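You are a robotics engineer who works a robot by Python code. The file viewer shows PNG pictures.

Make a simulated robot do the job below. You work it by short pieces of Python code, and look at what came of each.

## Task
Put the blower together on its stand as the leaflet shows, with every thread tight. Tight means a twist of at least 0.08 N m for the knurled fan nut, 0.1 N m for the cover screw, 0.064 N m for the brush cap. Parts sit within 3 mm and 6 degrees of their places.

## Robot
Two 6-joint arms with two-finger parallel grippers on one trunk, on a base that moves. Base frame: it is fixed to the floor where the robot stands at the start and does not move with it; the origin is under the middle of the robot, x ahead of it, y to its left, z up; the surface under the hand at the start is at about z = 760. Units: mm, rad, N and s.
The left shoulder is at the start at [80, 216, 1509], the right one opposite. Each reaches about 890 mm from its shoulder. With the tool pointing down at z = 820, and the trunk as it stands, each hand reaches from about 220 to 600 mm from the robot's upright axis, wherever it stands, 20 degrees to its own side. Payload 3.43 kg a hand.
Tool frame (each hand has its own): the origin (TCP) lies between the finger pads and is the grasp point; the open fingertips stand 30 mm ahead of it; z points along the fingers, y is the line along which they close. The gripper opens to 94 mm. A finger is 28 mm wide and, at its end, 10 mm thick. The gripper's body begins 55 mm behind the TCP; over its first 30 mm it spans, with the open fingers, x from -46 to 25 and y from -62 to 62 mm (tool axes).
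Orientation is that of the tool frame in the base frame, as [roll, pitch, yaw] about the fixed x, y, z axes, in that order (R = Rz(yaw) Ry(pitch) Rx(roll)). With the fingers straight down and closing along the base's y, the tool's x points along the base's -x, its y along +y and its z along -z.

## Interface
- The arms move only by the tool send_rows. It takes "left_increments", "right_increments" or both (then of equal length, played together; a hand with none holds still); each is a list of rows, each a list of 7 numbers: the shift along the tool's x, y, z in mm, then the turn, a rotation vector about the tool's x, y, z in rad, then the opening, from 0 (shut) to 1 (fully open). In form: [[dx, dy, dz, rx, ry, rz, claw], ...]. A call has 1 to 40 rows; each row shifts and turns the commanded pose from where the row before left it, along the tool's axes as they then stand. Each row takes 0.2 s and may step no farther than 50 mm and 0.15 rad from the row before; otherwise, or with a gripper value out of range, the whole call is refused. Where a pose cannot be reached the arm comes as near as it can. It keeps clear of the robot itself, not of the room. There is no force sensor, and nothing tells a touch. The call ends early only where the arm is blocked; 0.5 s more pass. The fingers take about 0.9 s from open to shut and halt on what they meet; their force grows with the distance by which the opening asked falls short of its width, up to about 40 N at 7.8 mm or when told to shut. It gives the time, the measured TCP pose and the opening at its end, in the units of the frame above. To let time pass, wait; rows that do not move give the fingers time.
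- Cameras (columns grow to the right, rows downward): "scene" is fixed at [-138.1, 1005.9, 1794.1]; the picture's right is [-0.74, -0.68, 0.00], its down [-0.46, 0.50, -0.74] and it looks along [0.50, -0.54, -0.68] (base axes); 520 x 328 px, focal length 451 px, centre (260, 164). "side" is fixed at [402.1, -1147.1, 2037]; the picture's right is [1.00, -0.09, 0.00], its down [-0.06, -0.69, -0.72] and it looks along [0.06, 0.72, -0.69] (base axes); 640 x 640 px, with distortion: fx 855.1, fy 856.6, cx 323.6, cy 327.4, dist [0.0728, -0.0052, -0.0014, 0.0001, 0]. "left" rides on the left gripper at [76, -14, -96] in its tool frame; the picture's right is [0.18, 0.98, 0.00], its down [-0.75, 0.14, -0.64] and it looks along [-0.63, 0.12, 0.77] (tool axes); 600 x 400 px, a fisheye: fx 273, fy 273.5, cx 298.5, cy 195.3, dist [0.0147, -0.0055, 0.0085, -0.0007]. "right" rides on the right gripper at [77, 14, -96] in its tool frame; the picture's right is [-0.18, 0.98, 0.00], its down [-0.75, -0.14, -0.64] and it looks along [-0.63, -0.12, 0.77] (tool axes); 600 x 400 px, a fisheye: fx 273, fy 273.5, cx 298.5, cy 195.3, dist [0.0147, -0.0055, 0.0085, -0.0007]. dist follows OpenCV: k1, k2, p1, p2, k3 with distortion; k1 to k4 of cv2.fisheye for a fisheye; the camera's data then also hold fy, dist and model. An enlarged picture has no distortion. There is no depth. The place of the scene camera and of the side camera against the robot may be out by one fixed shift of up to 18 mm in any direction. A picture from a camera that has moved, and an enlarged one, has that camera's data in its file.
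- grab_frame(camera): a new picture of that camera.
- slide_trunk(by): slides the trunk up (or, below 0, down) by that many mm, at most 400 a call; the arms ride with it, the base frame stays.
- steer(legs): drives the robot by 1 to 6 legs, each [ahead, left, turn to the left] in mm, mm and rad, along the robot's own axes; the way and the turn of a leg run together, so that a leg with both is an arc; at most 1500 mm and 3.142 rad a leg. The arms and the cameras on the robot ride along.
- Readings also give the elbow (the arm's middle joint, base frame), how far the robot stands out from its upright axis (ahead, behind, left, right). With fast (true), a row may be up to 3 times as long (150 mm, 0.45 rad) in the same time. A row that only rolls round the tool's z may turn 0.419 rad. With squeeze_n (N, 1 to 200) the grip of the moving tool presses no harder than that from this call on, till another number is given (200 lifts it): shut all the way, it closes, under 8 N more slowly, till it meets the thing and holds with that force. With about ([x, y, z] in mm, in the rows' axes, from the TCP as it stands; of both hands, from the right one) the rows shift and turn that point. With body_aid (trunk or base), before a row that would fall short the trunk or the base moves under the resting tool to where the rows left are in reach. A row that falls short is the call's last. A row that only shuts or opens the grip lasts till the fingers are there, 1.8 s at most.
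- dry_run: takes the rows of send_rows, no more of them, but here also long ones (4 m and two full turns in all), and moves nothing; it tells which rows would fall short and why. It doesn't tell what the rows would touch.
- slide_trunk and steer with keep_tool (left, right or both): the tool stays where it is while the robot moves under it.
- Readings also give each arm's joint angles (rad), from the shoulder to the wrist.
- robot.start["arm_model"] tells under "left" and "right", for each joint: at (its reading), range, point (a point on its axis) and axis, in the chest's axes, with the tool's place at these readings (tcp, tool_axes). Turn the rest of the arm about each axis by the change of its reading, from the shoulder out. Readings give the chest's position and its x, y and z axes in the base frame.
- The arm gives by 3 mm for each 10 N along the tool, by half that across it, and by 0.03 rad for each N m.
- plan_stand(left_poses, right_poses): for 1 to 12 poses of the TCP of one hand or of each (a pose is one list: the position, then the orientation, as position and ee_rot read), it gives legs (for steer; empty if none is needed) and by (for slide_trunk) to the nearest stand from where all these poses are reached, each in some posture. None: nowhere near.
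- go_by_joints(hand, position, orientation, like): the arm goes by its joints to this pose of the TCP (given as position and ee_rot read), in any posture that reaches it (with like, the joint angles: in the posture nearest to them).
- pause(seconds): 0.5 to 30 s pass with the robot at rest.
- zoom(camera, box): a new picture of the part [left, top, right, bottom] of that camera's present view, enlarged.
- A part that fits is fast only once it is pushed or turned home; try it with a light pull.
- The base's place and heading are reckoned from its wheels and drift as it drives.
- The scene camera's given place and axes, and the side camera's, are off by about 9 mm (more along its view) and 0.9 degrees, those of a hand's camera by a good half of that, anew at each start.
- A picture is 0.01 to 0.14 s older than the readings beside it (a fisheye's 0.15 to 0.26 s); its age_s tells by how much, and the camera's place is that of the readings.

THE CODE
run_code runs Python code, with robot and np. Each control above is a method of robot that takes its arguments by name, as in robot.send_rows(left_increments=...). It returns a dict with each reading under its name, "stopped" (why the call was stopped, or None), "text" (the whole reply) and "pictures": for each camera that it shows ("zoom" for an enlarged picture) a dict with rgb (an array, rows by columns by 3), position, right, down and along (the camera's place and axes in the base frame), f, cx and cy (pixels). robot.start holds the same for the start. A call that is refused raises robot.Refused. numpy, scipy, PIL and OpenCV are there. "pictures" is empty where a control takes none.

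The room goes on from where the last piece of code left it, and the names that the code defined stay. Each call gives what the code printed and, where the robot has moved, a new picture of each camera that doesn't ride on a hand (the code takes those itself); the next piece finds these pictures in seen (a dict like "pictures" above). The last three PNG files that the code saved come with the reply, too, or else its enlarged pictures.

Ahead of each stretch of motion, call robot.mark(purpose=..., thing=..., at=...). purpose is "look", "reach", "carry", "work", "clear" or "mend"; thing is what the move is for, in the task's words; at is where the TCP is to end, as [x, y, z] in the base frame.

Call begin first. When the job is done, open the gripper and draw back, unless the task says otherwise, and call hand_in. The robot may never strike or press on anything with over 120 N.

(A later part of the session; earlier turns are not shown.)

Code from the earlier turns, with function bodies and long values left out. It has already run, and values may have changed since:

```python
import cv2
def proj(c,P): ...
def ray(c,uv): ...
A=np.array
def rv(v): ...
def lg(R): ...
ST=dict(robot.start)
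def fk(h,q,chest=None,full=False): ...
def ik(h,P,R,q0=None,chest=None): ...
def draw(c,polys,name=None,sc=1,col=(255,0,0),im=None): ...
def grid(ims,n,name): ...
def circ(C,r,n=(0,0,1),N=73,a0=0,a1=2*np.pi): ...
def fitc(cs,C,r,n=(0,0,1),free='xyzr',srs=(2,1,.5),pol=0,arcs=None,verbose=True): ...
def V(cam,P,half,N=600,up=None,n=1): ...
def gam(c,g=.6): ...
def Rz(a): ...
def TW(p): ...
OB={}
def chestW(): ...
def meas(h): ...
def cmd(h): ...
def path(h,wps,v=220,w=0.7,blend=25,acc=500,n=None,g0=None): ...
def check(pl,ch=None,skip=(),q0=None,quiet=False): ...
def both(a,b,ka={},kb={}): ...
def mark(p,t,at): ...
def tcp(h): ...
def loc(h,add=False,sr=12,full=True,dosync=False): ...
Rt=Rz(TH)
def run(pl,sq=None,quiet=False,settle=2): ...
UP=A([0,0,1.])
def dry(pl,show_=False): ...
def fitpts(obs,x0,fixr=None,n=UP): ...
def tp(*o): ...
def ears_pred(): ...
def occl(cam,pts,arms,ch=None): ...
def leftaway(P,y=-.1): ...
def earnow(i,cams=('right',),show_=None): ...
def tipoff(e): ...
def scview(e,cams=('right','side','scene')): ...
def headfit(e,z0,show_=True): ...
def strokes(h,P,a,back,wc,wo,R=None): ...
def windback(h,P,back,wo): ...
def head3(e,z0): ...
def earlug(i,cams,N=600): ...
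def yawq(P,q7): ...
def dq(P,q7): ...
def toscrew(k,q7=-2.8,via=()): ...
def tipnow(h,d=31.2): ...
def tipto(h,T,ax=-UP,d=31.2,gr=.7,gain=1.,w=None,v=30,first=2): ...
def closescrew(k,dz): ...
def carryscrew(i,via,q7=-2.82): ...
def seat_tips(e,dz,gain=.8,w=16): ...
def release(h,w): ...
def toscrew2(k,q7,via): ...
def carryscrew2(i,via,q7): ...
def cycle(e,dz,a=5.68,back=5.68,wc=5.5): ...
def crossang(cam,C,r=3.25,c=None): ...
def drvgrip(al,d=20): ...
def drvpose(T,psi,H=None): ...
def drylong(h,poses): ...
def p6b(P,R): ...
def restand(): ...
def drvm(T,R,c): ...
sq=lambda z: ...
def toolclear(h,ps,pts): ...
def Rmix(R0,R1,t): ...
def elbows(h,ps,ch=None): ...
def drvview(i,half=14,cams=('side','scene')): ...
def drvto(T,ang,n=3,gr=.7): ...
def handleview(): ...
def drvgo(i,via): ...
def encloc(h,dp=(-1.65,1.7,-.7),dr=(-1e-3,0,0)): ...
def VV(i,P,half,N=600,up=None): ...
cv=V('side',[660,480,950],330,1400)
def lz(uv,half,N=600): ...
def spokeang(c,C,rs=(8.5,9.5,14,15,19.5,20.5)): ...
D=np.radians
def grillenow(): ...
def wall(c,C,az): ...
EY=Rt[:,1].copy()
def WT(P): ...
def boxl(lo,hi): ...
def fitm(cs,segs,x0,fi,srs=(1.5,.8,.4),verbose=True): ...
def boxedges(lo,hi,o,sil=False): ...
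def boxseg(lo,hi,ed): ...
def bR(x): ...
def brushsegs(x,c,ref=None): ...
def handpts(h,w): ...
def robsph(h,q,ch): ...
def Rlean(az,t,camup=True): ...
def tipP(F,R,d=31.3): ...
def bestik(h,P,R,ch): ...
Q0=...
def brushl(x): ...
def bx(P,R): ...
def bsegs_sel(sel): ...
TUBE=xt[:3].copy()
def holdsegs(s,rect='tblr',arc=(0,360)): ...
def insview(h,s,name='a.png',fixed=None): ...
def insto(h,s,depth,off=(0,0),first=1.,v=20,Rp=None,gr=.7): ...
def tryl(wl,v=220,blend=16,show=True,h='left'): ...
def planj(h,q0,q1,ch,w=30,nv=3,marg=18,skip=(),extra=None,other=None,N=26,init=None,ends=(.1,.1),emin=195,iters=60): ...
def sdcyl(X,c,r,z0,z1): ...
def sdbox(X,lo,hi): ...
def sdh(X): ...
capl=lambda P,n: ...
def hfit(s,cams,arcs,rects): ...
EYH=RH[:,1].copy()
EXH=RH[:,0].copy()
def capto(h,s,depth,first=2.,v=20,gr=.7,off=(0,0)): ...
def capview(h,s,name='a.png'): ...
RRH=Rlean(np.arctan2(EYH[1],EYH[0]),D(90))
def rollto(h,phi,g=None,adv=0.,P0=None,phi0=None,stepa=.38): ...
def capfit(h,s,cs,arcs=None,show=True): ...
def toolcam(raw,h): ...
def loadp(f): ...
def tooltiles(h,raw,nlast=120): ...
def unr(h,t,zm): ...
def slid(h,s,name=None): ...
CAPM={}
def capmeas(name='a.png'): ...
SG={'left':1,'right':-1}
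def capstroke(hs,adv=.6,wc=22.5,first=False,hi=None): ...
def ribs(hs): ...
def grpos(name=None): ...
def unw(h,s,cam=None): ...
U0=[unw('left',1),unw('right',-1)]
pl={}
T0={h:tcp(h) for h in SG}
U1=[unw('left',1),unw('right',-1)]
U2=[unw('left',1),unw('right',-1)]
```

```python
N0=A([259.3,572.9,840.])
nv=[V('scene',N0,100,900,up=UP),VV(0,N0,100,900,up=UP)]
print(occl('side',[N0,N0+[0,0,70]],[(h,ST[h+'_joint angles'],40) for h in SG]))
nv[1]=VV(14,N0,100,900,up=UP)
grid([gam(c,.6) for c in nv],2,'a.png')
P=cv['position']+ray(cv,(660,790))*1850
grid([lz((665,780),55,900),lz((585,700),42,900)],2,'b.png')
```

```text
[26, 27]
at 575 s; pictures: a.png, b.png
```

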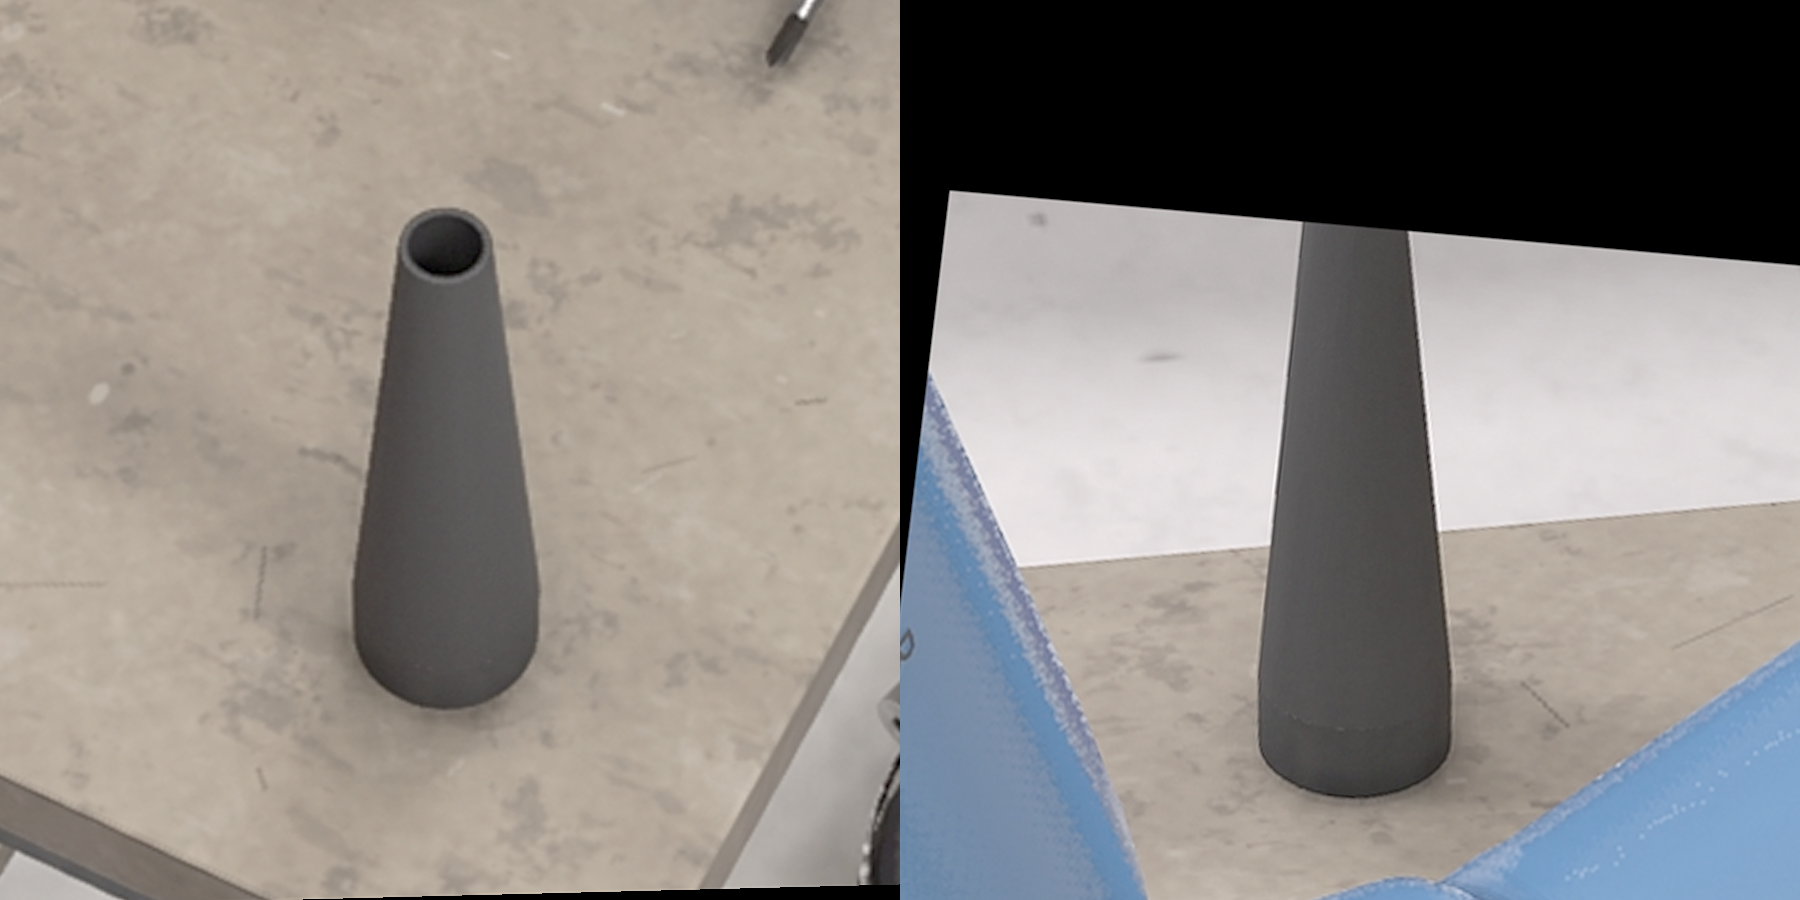

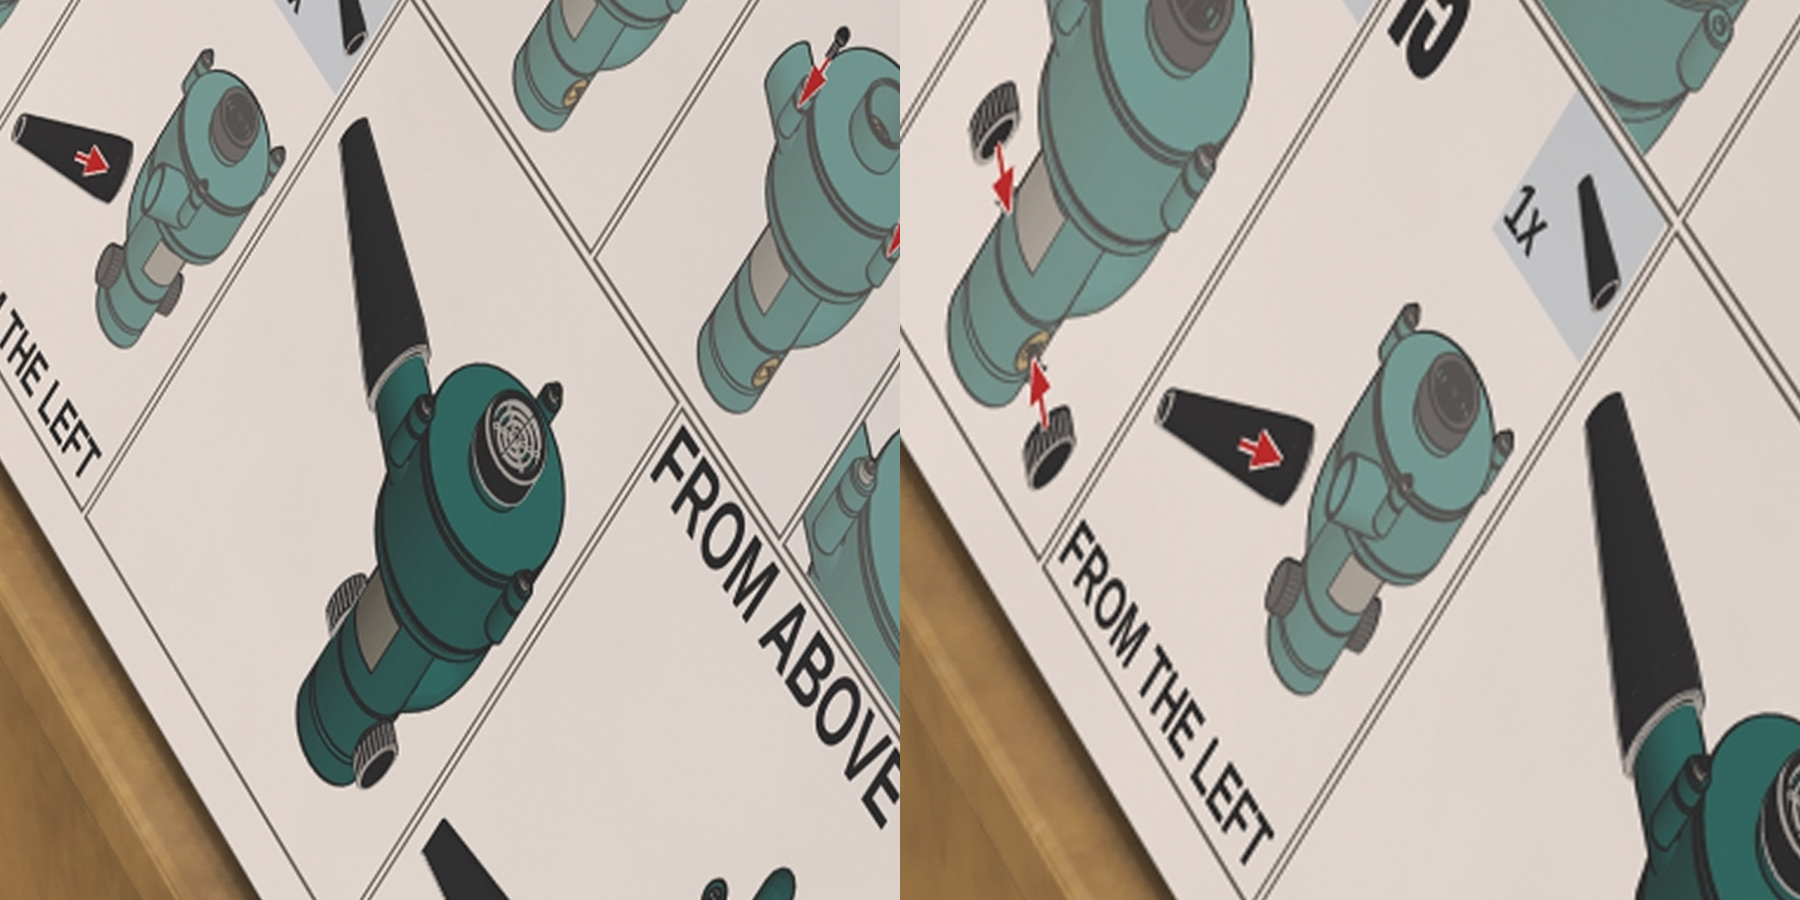

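```python
ns=V('side',N0,100,900,up=UP)
xn=fitpts([(nv[0],[(353,620),(362,665),(395,697),(447,709),(500,695),(530,662),(539,622)]),(nv[1],[(359,742),(375,772),(410,791),(455,797),(500,790),(535,770),(551,740)])],[259.3,572.9,759,21.5])
Ct,rt,_=fitc([nv[0],ns],[xn[0],xn[1],919],9.5,free='xyzr',srs=(2,1,.5))
grid([draw(gam(c,.6),[circ(xn[:3],xn[3]),circ(xn[:3]+[0,0,20],xn[3]),circ(Ct,rt)]) for c in(nv[0],ns)],2,'a.png')
NZ=A([xn[0],xn[1],759.])
def nozpts(step=4):
    o=[]
    for z in np.arange(0,161,step):
        r=21.6 if z<20 else 21.6-(z-20)/140*11.8;o.append(circ([0,0,z],r,N=int(r*1.5)))
    return np.vstack(o)
OB['nozzle']=nozpts()+NZ
TN=D(64)
def pickpose(az):
    R=Rlean(az,TN);u=A([np.cos(az),np.sin(az),0]);F=NZ+u*(7+14*np.cos(TN))+[0,0,2.5+14*np.sin(TN)];return F-30*R[:,2],R
def inspose(az,psi,back):
    P,R=pickpose(az);Rn=Rz(az)  # nozzle frame at the pick: z = axis, x = away from the hand
    q=R.T@(NZ-P);Q=R.T@Rn;xw=rv(EY*psi)@(-UP);Rn2=np.c_[xw,np.cross(EY,xw),EY];R2=Rn2@Q.T
    return TUBE+back*EY-R2@q,R2
ch=chestW()
for az in(125,135,145):
    P,R=pickpose(D(az));q,e=bestik('left',P,R,ch);E=fk('left',q,ch,True)[2][3]-ch[0];print('pick',az,q.round(2),round(e,1),int(np.hypot(*E[:2])))
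for bx_ in(0,-80,-150):
  for cz in(1450,1500):
    c2=(A([ch[0][0]+bx_,ch[0][1],cz]),ch[1]);s=''
    for psi in(0,12):
        for back in(25,-20):
            P,R=inspose(D(135),D(psi),back);q,e=ik('left',P,R,[.3,-.2,0,1.9,.4,-1.8,-1.4],c2);E=fk('left',q,c2,True)[2][3]-c2[0];s+=f' | psi{psi} b{back} e{e:.0f} q6 {q[5]:.2f} q7 {q[6]:.1f} el {np.hypot(*E[:2]):.0f}'
    q,e=ik('right',TW([0,-100,962]),RRH,Q0['R4'],c2)
    print(bx_,cz,s,'R e',round(e),q[3].round(2))
print(inspose(D(135),D(12),0)[1][:,2]@Rt)
```

```text
[260.37 573.09 760.06  21.92] rms 0.138
C [260.71 572.67 919.79] r 8.95 tilt  res 0.111 inl 125 / 242
pick 125 [ 0.73 -0.2   0.    1.4  -1.18 -1.31 -1.28] 0.0 199
pick 135 [ 0.72 -0.11  0.    1.31 -1.13 -1.46 -1.21] 0.0 228
pick 145 [ 0.74 -0.01  0.    1.21 -1.07 -1.59 -1.14] 0.0 260
0 1450  | psi0 b25 e0 q6 -1.94 q7 -1.7 el 172 | psi0 b-20 e0 q6 -1.85 q7 -1.5 el 187 | psi12 b25 e20 q6 -2.01 q7 -1.6 el 187 | psi12 b-20 e6 q6 -2.01 q7 -1.4 el 199 R e 0 1.15
0 1500  | psi0 b25 e0 q6 -1.80 q7 -1.8 el 170 | psi0 b-20 e0 q6 -1.70 q7 -1.6 el 186 | psi12 b25 e0 q6 -1.98 q7 -1.6 el 194 | psi12 b-20 e0 q6 -1.90 q7 -1.5 el 199 R e 0 0.83
-80 1450  | psi0 b25 e0 q6 -1.91 q7 -1.6 el 220 | psi0 b-20 e0 q6 -1.85 q7 -1.4 el 221 | psi12 b25 e14 q6 -2.01 q7 -1.5 el 239 | psi12 b-20 e2 q6 -2.01 q7 -1.3 el 242 R e 0 0.72
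-80 1500  | psi0 b25 e0 q6 -1.77 q7 -1.6 el 217 | psi0 b-20 e0 q6 -1.70 q7 -1.5 el 218 | psi12 b25 e0 q6 -1.94 q7 -1.5 el 243 | psi12 b-20 e0 q6 -1.88 q7 -1.4 el 240 R e 12 0.22
-150 1450  | psi0 b25 e0 q6 -1.87 q7 -1.5 el 264 | psi0 b-20 e0 q6 -1.82 q7 -1.4 el 259 | psi12 b25 e3 q6 -2.01 q7 -1.4 el 291 | psi12 b-20 e0 q6 -1.97 q7 -1.3 el 286 R e 20 0.22
-150 1500  | psi0 b25 e0 q6 -1.73 q7 -1.6 el 260 | psi0 b-20 e0 q6 -1.68 q7 -1.5 el 256 | psi12 b25 e0 q6 -1.88 q7 -1.5 el 290 | psi12 b-20 e0 q6 -1.83 q7 -1.4 el 284 R e 44 0.22
[-0.187 -0.438 -0.879]
at 575 s; pictures: a.png
```

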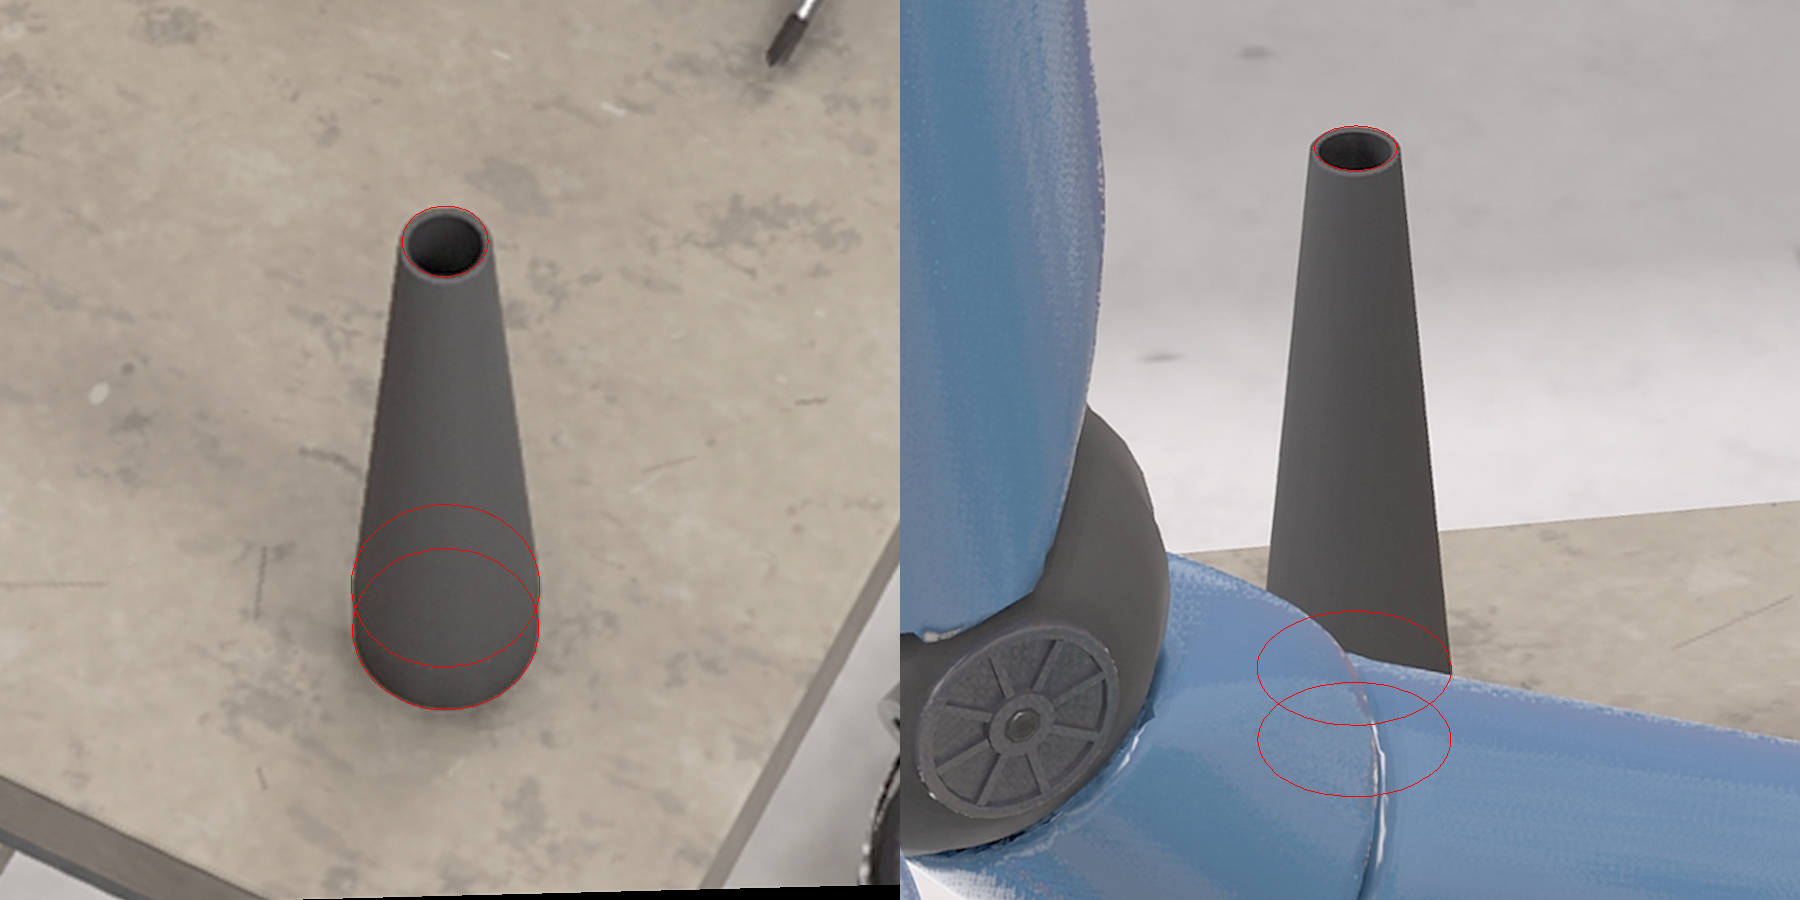

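```python
import inspect
from PIL import Image
np.set_printoptions(precision=3,suppress=True,linewidth=160)
cs={k:robot.grab_frame(camera=k)['pictures'][k] for k in ['scene','side','left','right']}
ims=[Image.fromarray(cs[k]['rgb']) for k in cs]
W=Image.new('RGB',(1800,1300))
W.paste(ims[0].resize((1040,656)),(0,0)); W.paste(ims[1],(1060,0)); W.paste(ims[2].resize((900,600)),(0,680)); W.paste(ims[3].resize((900,600)),(900,680))
W.save('a.png')
print(pickpose(D(135)) if False else '')
import dis
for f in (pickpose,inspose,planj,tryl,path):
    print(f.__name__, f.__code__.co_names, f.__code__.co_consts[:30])
```

```text
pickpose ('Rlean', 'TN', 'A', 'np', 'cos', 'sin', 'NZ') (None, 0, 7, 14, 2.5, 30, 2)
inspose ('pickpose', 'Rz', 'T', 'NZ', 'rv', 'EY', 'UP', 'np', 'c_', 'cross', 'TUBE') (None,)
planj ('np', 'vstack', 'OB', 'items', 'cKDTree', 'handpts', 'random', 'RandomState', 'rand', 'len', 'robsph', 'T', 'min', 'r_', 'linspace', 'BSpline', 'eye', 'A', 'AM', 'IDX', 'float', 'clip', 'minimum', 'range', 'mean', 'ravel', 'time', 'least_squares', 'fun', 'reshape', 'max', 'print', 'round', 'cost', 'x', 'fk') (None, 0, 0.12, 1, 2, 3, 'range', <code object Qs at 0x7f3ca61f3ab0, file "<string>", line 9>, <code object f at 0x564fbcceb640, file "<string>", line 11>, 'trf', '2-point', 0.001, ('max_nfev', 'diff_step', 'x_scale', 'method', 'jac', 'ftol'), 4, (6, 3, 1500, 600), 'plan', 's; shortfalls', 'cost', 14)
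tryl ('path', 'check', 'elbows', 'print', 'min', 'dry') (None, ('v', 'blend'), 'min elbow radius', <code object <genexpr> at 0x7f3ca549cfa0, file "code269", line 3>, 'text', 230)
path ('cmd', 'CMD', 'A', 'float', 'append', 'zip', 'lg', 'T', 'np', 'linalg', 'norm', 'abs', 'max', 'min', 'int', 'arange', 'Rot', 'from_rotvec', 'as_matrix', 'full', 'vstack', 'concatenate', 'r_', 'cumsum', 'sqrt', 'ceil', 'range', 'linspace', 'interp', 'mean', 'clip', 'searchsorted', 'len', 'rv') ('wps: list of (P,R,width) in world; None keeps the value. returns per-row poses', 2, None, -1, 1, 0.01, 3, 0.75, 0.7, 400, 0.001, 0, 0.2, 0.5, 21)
at 575 s; pictures: a.png
```

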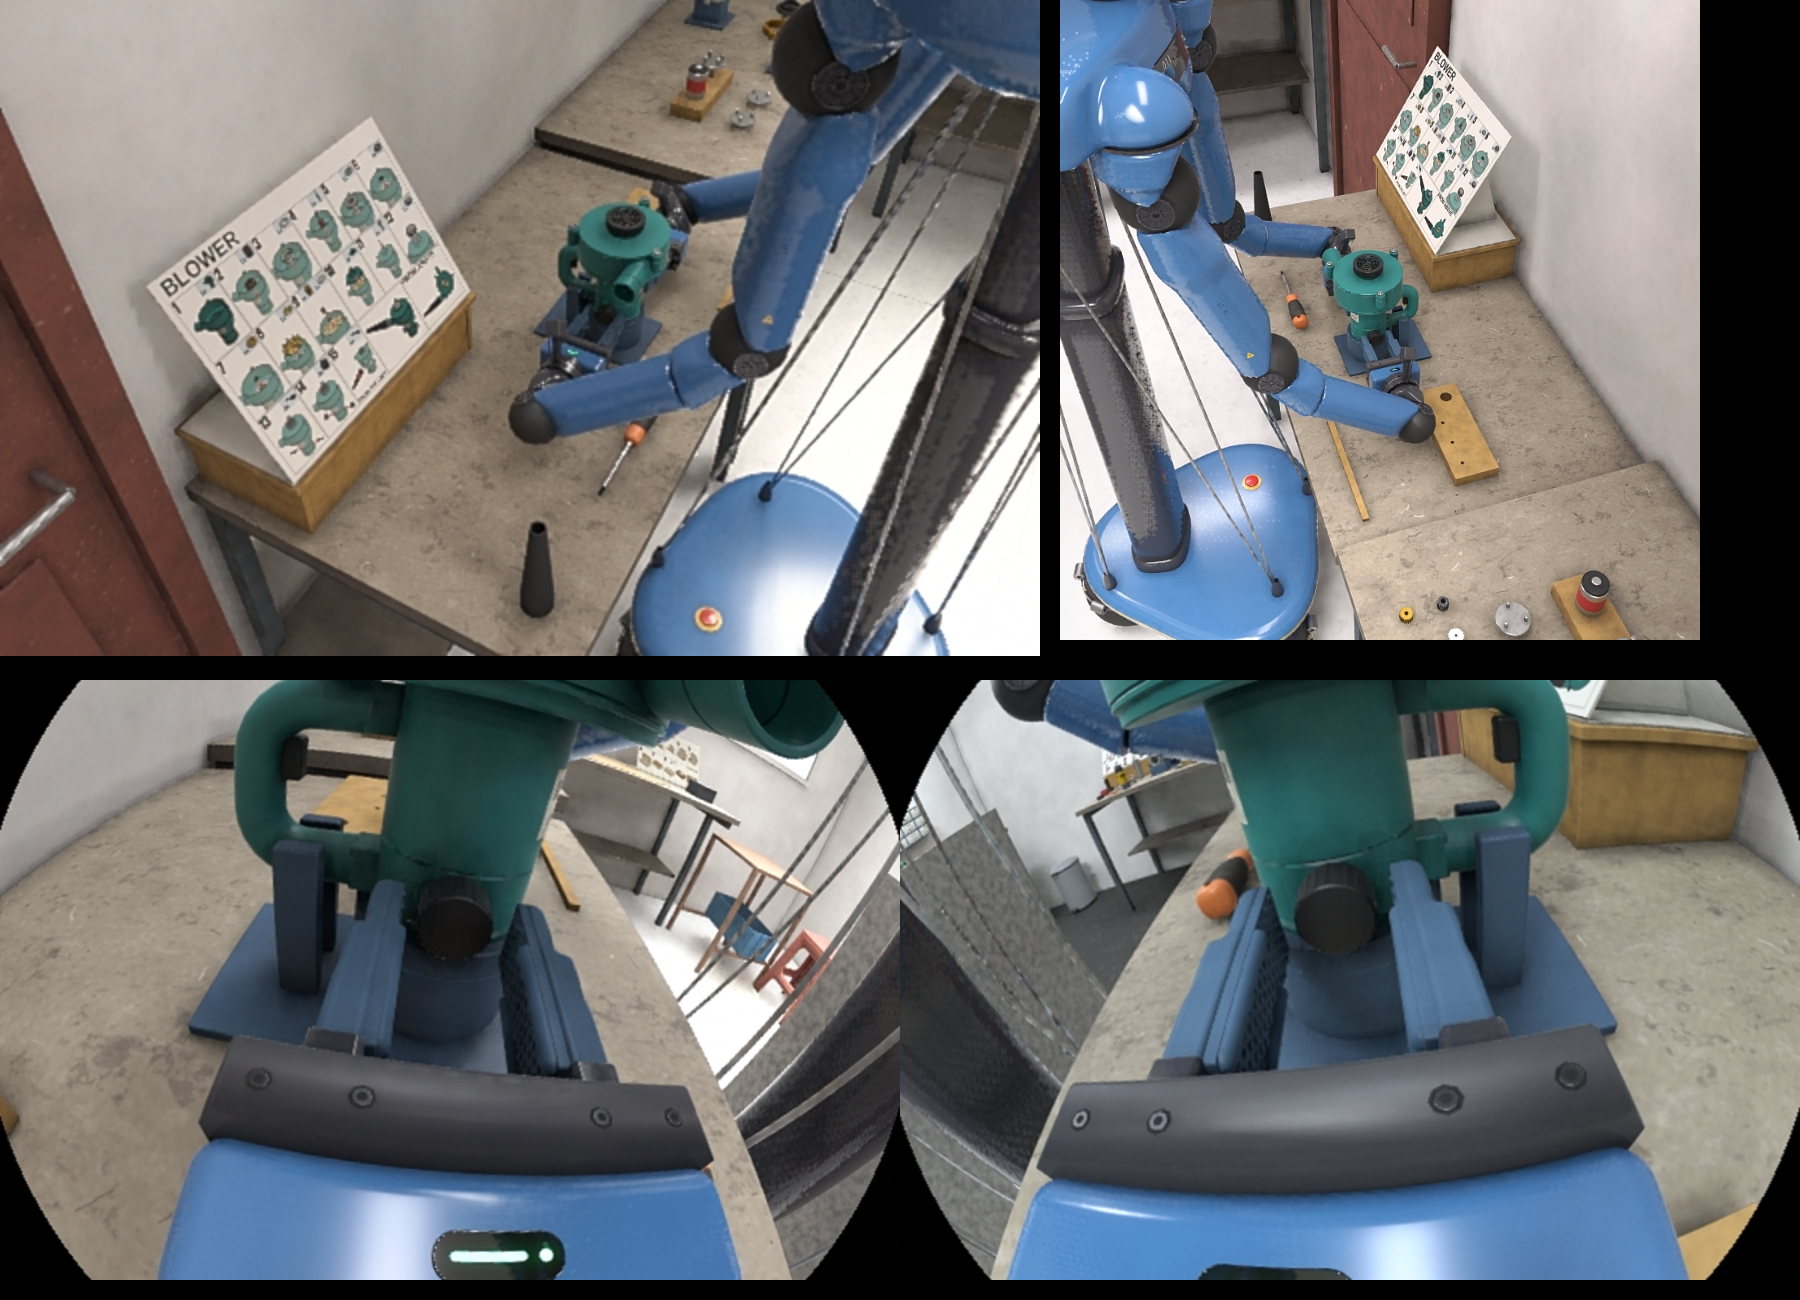

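```python
print(TN)
print(pickpose(D(135)))
print(inspose(D(135),D(8),0))
print(chestW())
print(T0)
print(meas('left'),meas('right'))
import pprint
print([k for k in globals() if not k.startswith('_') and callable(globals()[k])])
```

```text
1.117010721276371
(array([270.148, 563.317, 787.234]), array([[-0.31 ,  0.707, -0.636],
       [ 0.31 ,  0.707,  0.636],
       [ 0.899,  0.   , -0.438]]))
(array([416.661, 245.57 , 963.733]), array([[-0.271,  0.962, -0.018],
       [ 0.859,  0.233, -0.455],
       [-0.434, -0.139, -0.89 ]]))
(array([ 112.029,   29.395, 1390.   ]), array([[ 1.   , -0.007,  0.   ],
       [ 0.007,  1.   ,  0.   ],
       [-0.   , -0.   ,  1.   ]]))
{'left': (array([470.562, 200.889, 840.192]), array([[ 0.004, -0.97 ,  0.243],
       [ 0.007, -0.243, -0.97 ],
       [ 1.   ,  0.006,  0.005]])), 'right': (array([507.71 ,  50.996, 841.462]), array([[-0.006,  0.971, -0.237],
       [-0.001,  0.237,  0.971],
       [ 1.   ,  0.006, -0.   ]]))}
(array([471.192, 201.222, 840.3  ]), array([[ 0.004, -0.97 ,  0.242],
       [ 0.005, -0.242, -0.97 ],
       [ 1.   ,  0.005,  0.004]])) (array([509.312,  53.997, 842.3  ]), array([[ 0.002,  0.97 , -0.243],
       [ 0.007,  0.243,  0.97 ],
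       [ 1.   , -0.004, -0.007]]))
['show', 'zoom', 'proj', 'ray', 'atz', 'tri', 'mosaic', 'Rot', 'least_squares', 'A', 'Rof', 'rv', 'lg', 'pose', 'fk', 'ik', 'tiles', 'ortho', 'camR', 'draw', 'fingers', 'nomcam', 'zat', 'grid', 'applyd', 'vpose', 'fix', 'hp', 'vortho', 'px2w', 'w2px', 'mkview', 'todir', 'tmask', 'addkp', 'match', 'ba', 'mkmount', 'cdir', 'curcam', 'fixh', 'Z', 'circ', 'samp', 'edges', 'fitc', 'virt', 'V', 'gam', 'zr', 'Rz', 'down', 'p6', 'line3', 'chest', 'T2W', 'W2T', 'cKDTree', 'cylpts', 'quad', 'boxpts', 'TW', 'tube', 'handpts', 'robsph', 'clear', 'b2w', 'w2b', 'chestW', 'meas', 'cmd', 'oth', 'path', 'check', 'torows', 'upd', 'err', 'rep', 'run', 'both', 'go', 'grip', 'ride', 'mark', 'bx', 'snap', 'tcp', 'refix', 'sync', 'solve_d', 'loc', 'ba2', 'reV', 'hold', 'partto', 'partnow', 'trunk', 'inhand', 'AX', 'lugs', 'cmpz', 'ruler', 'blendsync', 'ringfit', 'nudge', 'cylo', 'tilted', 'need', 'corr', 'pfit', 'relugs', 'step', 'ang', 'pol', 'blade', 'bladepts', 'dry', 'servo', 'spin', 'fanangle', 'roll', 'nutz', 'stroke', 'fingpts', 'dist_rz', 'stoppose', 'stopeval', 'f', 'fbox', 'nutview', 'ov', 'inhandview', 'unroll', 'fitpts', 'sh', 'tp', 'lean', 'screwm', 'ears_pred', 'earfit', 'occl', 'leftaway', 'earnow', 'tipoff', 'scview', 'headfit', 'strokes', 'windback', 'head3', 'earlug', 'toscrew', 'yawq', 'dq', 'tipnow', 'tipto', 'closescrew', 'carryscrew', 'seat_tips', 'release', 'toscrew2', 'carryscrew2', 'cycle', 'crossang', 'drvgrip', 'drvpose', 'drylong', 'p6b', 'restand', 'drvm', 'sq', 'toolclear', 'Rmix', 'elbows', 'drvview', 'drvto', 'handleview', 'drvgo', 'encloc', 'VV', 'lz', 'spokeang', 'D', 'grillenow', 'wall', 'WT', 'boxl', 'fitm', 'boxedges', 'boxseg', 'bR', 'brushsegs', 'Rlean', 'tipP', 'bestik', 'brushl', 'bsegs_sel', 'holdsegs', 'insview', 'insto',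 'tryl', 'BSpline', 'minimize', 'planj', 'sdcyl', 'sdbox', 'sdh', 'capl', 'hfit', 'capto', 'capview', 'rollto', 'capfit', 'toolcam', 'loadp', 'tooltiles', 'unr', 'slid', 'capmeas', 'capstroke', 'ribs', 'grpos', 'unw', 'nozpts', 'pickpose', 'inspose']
at 575 s; pictures: none, as the robot has not moved
```

```python
ch=chestW()
Pm,Rm=T0['left']
Pb=Pm-Rm[:,2]*28
q0=A(ST['left_joint angles'])
r=ik('left',Pb,Rm,q0,ch); print(r)
Pp,Rp=pickpose(D(135))
Ppre=Pp-Rp[:,2]*55
ra=ik('left',Ppre,Rp,A([0.72,-0.11,0,1.31,-1.13,-1.46,-1.21]),ch); print(ra)
rb=ik('left',Ppre,Rp,A([0.72,-0.11,0,1.31,2.01,1.46,1.93]),ch); print(rb)
for az in (115,125,135,145,155,165):
    Pp_,Rp_=pickpose(D(az))
    for b in (55,0):
        rr=ik('left',Pp_-Rp_[:,2]*b,Rp_,A([0.72,-0.11,0,1.31,-1.13,-1.46,-1.21]),ch)
        print(az,b,rr)
```

```text
(array([ 0.675, -0.02 ,  0.   ,  1.078,  1.351, -1.95 ,  1.022]), 9.95703566777537e-10)
(array([ 0.55 , -0.117,  0.   ,  1.404, -1.071, -1.643, -1.215]), 1.4815525019507439e-09)
(array([ 0.55 , -0.118,  0.   ,  1.404,  2.07 ,  1.644,  1.927]), 1.4848734038380197e-09)
115 55 (array([ 0.527, -0.342,  0.   ,  1.593, -1.161, -1.348, -1.32 ]), 2.9884784020661205e-09)
115 0 (array([ 0.76 , -0.285,  0.   ,  1.466, -1.237, -1.12 , -1.336]), 4.185492552653021e-09)
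125 55 (array([ 0.526, -0.231,  0.   ,  1.507, -1.114, -1.511, -1.272]), 2.0003863355144657e-09)
125 0 (array([ 0.726, -0.198,  0.   ,  1.395, -1.179, -1.306, -1.278]), 1.8662783530002976e-09)
135 55 (array([ 0.55 , -0.117,  0.   ,  1.404, -1.071, -1.643, -1.215]), 1.4815525019507439e-09)
135 0 (array([ 0.722, -0.106,  0.   ,  1.309, -1.126, -1.461, -1.215]), 4.8718475629592754e-11)
145 55 (array([ 0.591, -0.002,  0.   ,  1.282, -1.024, -1.752, -1.145]), 2.137846617641924e-09)
145 0 (array([ 0.738, -0.009,  0.   ,  1.207, -1.072, -1.59 , -1.143]), 1.878366121905978e-09)
155 55 (array([ 0.642,  0.116,  0.   ,  1.141, -0.968, -1.838, -1.059]), 3.995490669801258e-09)
155 0 (array([ 0.767,  0.09 ,  0.   ,  1.089, -1.012, -1.697, -1.059]), 4.137825072404544e-09)
165 55 (array([ 0.699,  0.238,  0.   ,  0.976, -0.899, -1.902, -0.955]), 7.22655801873179e-09)
165 0 (array([ 0.807,  0.194,  0.   ,  0.952, -0.941, -1.781, -0.961]), 7.3123127750987865e-09)
at 575 s; pictures: none, as the robot has not moved
```

```python
qb=r[0]
psA,QA=planj('left',qb,ra[0],ch,w=50,nv=3,marg=20,skip=('housing',))
def plen(ps):
    L=sum(np.linalg.norm(ps[i+1][0]-ps[i][0]) for i in range(len(ps)-1))
    a=sum(np.linalg.norm(lg(ps[i][1].T@ps[i+1][1])) for i in range(len(ps)-1))
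    return round(L),round(np.degrees(a))
print(plen(psA))
for p,q in zip(psA,QA): print(np.round(p[0]),np.round(p[1][:,2],2),np.round(q,2))
```

```text
plan 40 s; shortfalls [0.2 0.  0.  0. ] cost 5794
(353, 194)
[464. 228. 840.] [ 0.24 -0.97  0.01] [ 0.67 -0.02  0.    1.08  1.35 -1.95  1.02]
[468. 240. 833.] [ 0.17 -0.96 -0.22] [ 0.66 -0.03  0.    1.23  1.17 -1.93  0.91]
[468. 256. 826.] [ 0.11 -0.9  -0.42] [ 0.65 -0.04  0.    1.37  0.98 -1.92  0.78]
[464. 275. 822.] [ 0.06 -0.8  -0.6 ] [ 0.63 -0.06  0.    1.49  0.8  -1.91  0.64]
[456. 298. 819.] [ 0.01 -0.66 -0.75] [ 0.61 -0.08  0.    1.6   0.62 -1.91  0.47]
[445. 324. 818.] [-0.04 -0.51 -0.86] [ 0.6  -0.09  0.    1.68  0.43 -1.92  0.29]
[431. 350. 818.] [-0.11 -0.35 -0.93] [ 0.58 -0.11  0.    1.74  0.25 -1.92  0.09]
[415. 378. 817.] [-0.2  -0.19 -0.96] [ 0.57 -0.11  0.    1.76  0.06 -1.93 -0.11]
[397. 406. 817.] [-0.31 -0.04 -0.95] [ 0.55 -0.1   0.    1.75 -0.14 -1.93 -0.33]
[378. 434. 816.] [-0.42  0.1  -0.9 ] [ 0.54 -0.1   0.    1.71 -0.33 -1.91 -0.55]
[359. 460. 816.] [-0.52  0.24 -0.82] [ 0.53 -0.09  0.    1.65 -0.52 -1.88 -0.76]
[340. 485. 817.] [-0.6   0.38 -0.71] [ 0.53 -0.09  0.    1.57 -0.71 -1.83 -0.94]
[321. 509. 816.] [-0.64  0.51 -0.57] [ 0.54 -0.1   0.    1.49 -0.89 -1.75 -1.1 ]
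[305. 528. 811.] [-0.64  0.64 -0.44] [ 0.55 -0.12  0.    1.4  -1.07 -1.64 -1.21]
at 575 s; pictures: none, as the robot has not moved
```

```python
psB,QB=planj('left',qb,rb[0],ch,w=50,nv=3,marg=20,skip=('housing',))
print(plen(psB))
for p,q in zip(psB,QB): print(np.round(p[0]),np.round(p[1][:,2],2),np.round(q,2))
```

```text
plan 21 s; shortfalls [18.39  0.    0.    0.  ] cost 65964
(659, 217)
[464. 228. 840.] [ 0.24 -0.97  0.01] [ 0.67 -0.02  0.    1.08  1.35 -1.95  1.02]
[475. 263. 831.] [ 0.41 -0.91 -0.07] [ 0.79 -0.04  0.    1.13  1.33 -1.86  1.14]
[510. 304. 816.] [ 0.61 -0.77 -0.19] [ 0.83 -0.04  0.    1.16  1.33 -1.63  1.24]
[555. 358. 801.] [ 0.8  -0.53 -0.29] [ 0.82 -0.03  0.    1.18  1.36 -1.31  1.32]
[595. 418. 796.] [ 0.91 -0.21 -0.36] [ 0.77 -0.02  0.    1.19  1.4  -0.93  1.39]
[618. 472. 800.] [ 0.92  0.13 -0.37] [ 0.69 -0.02  0.    1.21  1.47 -0.52  1.45]
[618. 508. 811.] [ 0.84  0.42 -0.35] [ 0.59 -0.03  0.    1.25  1.54 -0.12  1.52]
[596. 518. 821.] [ 0.7   0.64 -0.33] [ 0.49 -0.07  0.    1.32  1.63  0.23  1.6 ]
[557. 512. 828.] [ 0.54  0.77 -0.33] [ 0.39 -0.14  0.    1.4   1.71  0.53  1.68]
[510. 503. 830.] [ 0.37  0.86 -0.35] [ 0.32 -0.21  0.    1.49  1.8   0.79  1.76]
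[458. 498. 829.] [ 0.19  0.9  -0.4 ] [ 0.28 -0.26  0.    1.56  1.89  1.02  1.84]
[405. 501. 824.] [-0.04  0.9  -0.43] [ 0.3  -0.27  0.    1.58  1.96  1.23  1.9 ]
[354. 510. 816.] [-0.32  0.83 -0.46] [ 0.38 -0.23  0.    1.54  2.02  1.43  1.93]
[305. 528. 811.] [-0.64  0.64 -0.44] [ 0.55 -0.12  0.    1.4   2.07  1.64  1.93]
at 575 s; pictures: none, as the robot has not moved
```

```python
cl=cmd('left'); cr=cmd('right'); print(cl,cr)
print(WT(cl[0]),WT(cr[0]))
wl=[(cl[0]-cl[1][:,2]*26,None,None)]
wr=[(cr[0]-cr[1][:,2]*46,None,None)]
pl=both(wl,wr,dict(v=90),dict(v=120))
print({k:len(v) for k,v in pl.items()})
for k in pl:
    for p in pl[k]: print(k,WT(p[0]),p[2])
print(dry(pl))
```

```text
(array([470.279, 201.588, 840.032]), array([[-0.001, -0.97 ,  0.242],
       [ 0.006, -0.242, -0.97 ],
       [ 1.   ,  0.   ,  0.006]])) (array([507.513,  49.622, 842.556]), array([[-0.   ,  0.971, -0.239],
       [ 0.002,  0.239,  0.971],
       [ 1.   , -0.   , -0.002]]))
[ -0.68   77.474 840.032] [ -0.25  -78.987 842.556]
{'left': 4, 'right': 4}
left [ -0.704  80.909 840.011] 40.0
left [ -0.771  90.473 839.954] 40.0
left [ -0.837 100.038 839.896] 40.0
left [ -0.861 103.473 839.875] 40
right [ -0.225 -85.058 842.567] 40.0
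right [  -0.153 -101.987  842.597] 40.0
right [  -0.082 -118.915  842.626] 40.0
right [  -0.056 -124.986  842.637] 40
{'stopped': None, 'text': 'every row is in reach', 'every row is in reach': '', 'pictures': {}}
at 575 s; pictures: scene, side
```

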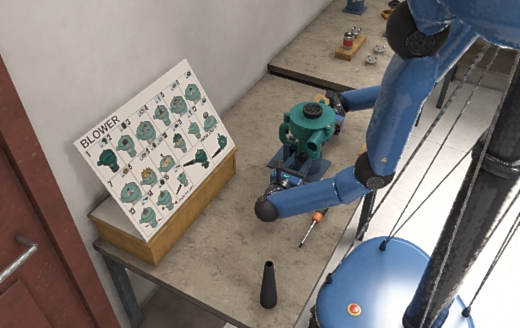

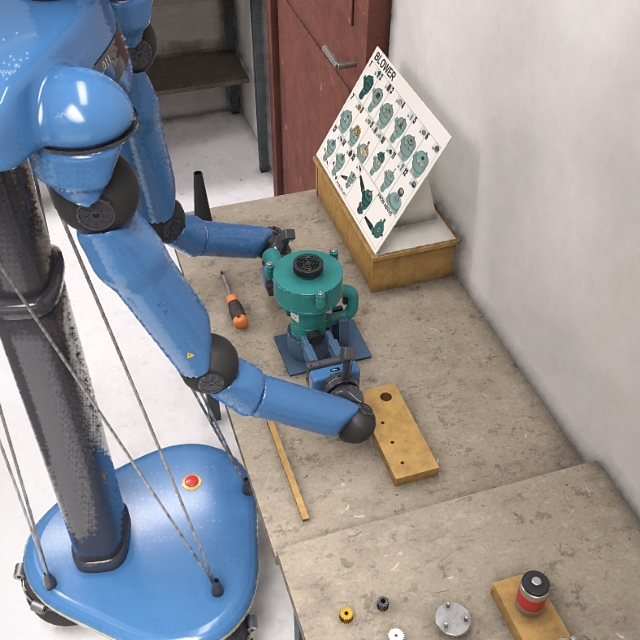

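```python
print(check(pl,skip=('housing','tails')))
mark('clear','brush caps',pl['left'][-1][0])
r_=run(pl,sq=200,settle=3)
for h in ('left','right'):
    m=meas(h); c=cmd(h)
    print(h,'meas-cmd',m[0]-c[0],'rot',lg(c[1].T@m[1])*1000,' load-now',lg(m[1].T@T0[h][1])*1000)
cs={k:robot.grab_frame(camera=k)['pictures'][k] for k in ['left','right']}
W=Image.new('RGB',(1800,600))
for i,k in enumerate(cs): W.paste(Image.fromarray(cs[k]['rgb']).resize((900,600)),(900*i,0))
W.save('a.png')
```

```text
left rows 4 ikerr (0.0, 3) margin (0.06, 5) dq 0.03 q [ 0.67 -0.02  0.    1.08  1.35 -1.95  1.02] {'driver': (51, 2), 'table_arm': (36, 0), 'table': (34, 0)}
right rows 4 ikerr (0.0, 3) margin (0.22, 5) dq 0.05 q [ 0.03  0.27  0.    0.71  1.42 -1.79  0.96] {'block': (29, 3), 'table_arm': (40, 0), 'table': (37, 0)}
({'left': array([ 0.671, -0.021,  0.   ,  1.077,  1.353, -1.947,  1.016]), 'right': array([ 0.029,  0.267,  0.   ,  0.713,  1.42 , -1.788,  0.963])}, 0.0)
left t 576.2 pos [464.5 225.3 839.2] err [ 0.5 -1.5 -0.7] [1. 5. 0.] w 40.2 q [ 0.67 -0.03  0.    1.09  1.35 -1.94  1.03] chest z 1390.0
right t 576.2 pos [518.7   7.7 841.4] err [ 0.1  2.7 -1.2] [-6.  3. -2.] w 39.5 q [ 0.02  0.26  0.    0.73  1.42 -1.78  0.98] chest z 1390.0
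left meas-cmd [ 0.487 -1.47  -0.675] rot [ 0.43  -2.548 -4.619]  load-now [ 0.312  1.832 -1.086]
right meas-cmd [ 0.134  2.706 -1.237] rot [-2.231 -4.718  4.348]  load-now [  0.172   6.162 -10.006]
at 576 s; pictures: scene, side, a.png
```

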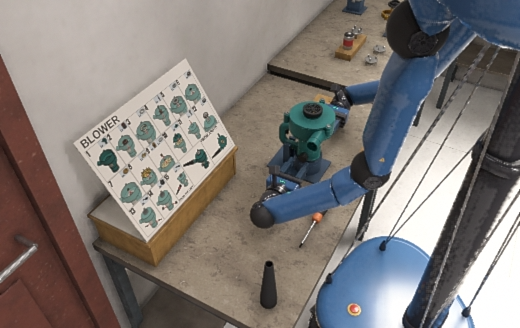

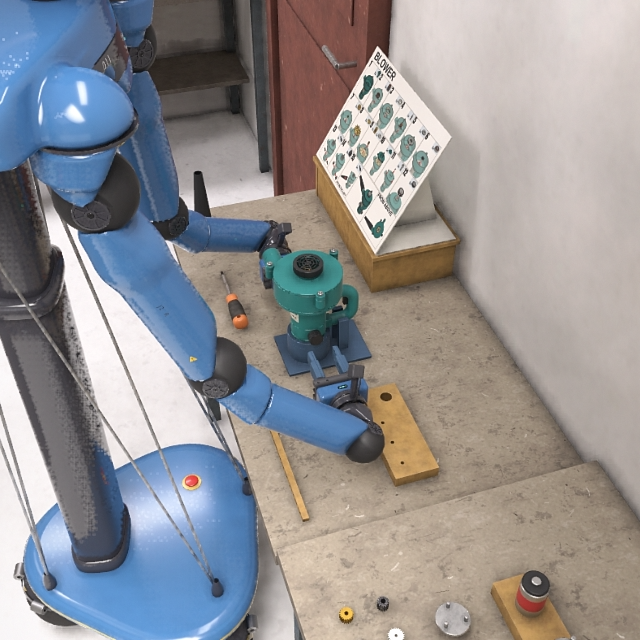

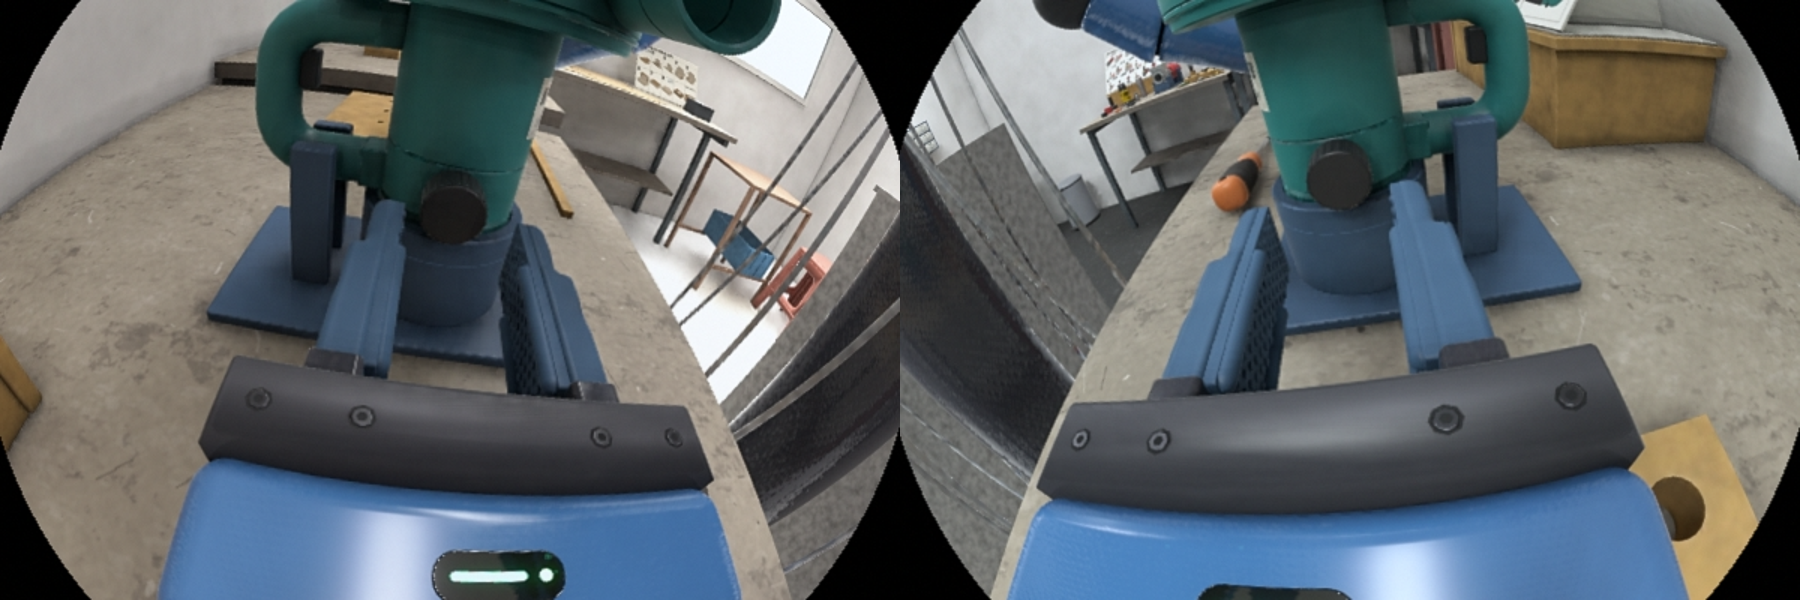

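```python
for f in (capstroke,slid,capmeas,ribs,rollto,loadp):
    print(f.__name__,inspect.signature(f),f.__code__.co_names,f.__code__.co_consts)
print(ST['text'][:1500])
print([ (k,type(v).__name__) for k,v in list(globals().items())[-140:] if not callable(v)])
```

```text
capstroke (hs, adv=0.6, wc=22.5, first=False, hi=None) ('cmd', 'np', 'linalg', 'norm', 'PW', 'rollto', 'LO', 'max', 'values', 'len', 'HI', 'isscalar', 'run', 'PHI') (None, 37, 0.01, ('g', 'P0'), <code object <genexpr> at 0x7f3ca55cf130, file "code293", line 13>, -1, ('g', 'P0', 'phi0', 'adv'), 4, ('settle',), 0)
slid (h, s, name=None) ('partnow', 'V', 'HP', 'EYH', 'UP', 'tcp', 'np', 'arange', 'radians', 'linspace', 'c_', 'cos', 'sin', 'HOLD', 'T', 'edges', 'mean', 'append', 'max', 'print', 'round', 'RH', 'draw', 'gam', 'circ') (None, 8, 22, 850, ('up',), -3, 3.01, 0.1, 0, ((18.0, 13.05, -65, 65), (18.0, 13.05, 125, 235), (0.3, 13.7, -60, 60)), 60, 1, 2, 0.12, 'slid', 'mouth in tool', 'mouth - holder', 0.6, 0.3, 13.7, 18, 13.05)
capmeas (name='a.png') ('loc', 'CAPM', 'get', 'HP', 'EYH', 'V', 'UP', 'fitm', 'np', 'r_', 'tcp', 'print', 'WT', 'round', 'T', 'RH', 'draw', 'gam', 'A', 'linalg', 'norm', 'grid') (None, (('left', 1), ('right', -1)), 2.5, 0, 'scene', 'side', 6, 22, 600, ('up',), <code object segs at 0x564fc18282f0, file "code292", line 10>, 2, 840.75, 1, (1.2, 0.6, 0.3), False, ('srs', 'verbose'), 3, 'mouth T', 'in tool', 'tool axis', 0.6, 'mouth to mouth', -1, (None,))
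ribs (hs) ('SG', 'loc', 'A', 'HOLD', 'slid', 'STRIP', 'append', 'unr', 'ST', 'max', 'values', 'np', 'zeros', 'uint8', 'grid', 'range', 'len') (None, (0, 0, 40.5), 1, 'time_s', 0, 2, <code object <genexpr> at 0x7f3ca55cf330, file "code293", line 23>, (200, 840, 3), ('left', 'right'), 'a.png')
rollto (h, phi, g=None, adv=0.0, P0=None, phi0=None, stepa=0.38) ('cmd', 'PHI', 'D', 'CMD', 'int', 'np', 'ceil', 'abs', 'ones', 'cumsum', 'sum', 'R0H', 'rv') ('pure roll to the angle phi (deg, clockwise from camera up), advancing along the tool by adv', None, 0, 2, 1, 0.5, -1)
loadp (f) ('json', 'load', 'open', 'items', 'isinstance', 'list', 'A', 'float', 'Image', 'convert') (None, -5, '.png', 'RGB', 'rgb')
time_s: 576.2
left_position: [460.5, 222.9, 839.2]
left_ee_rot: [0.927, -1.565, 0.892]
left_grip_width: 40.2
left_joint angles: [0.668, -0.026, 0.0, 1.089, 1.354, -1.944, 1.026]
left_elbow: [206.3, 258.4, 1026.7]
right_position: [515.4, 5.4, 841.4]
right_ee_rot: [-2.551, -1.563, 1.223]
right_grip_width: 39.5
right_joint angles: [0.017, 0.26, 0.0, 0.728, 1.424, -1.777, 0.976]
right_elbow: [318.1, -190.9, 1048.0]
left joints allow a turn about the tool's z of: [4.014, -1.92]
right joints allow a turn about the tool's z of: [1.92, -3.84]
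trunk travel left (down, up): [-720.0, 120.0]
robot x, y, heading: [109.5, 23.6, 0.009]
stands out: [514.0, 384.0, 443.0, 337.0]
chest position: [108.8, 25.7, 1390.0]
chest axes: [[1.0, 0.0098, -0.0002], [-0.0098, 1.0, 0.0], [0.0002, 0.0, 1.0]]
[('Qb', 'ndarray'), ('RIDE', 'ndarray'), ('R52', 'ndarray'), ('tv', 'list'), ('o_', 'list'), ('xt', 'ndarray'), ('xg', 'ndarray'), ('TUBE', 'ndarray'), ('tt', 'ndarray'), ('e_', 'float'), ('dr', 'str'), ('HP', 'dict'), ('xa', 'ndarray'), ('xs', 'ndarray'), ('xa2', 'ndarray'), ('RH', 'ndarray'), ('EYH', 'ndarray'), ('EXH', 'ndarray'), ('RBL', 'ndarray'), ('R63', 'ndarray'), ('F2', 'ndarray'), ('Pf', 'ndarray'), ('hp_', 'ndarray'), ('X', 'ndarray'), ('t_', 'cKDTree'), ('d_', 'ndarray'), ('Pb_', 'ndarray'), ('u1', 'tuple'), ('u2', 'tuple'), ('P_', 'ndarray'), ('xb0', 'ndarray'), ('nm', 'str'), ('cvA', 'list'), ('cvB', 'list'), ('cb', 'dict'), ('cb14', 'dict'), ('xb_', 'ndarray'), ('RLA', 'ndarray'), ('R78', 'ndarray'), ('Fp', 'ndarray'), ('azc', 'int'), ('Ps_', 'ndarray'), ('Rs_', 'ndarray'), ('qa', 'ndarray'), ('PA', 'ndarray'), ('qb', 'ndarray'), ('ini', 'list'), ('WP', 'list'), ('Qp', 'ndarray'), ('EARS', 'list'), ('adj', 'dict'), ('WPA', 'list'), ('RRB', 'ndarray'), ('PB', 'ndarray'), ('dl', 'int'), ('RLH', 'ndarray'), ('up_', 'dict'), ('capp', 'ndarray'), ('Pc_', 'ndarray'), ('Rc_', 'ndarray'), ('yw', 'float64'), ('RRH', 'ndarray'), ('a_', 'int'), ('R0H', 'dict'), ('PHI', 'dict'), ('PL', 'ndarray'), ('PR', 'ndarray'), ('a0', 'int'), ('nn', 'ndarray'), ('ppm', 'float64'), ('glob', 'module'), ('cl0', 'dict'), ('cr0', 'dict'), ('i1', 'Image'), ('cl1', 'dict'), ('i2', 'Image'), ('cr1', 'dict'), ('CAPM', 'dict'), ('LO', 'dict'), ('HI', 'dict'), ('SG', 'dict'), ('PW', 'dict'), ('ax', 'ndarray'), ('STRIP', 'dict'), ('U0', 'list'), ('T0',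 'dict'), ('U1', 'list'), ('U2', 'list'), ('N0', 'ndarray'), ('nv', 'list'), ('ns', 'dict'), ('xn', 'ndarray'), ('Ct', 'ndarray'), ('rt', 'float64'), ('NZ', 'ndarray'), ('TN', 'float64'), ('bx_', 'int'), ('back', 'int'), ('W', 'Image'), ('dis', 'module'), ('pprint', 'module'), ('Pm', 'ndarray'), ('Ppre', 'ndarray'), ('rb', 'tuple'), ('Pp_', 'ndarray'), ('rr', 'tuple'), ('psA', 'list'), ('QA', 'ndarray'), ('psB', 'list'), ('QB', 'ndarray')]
at 576 s; pictures: none, as the robot has not moved
```

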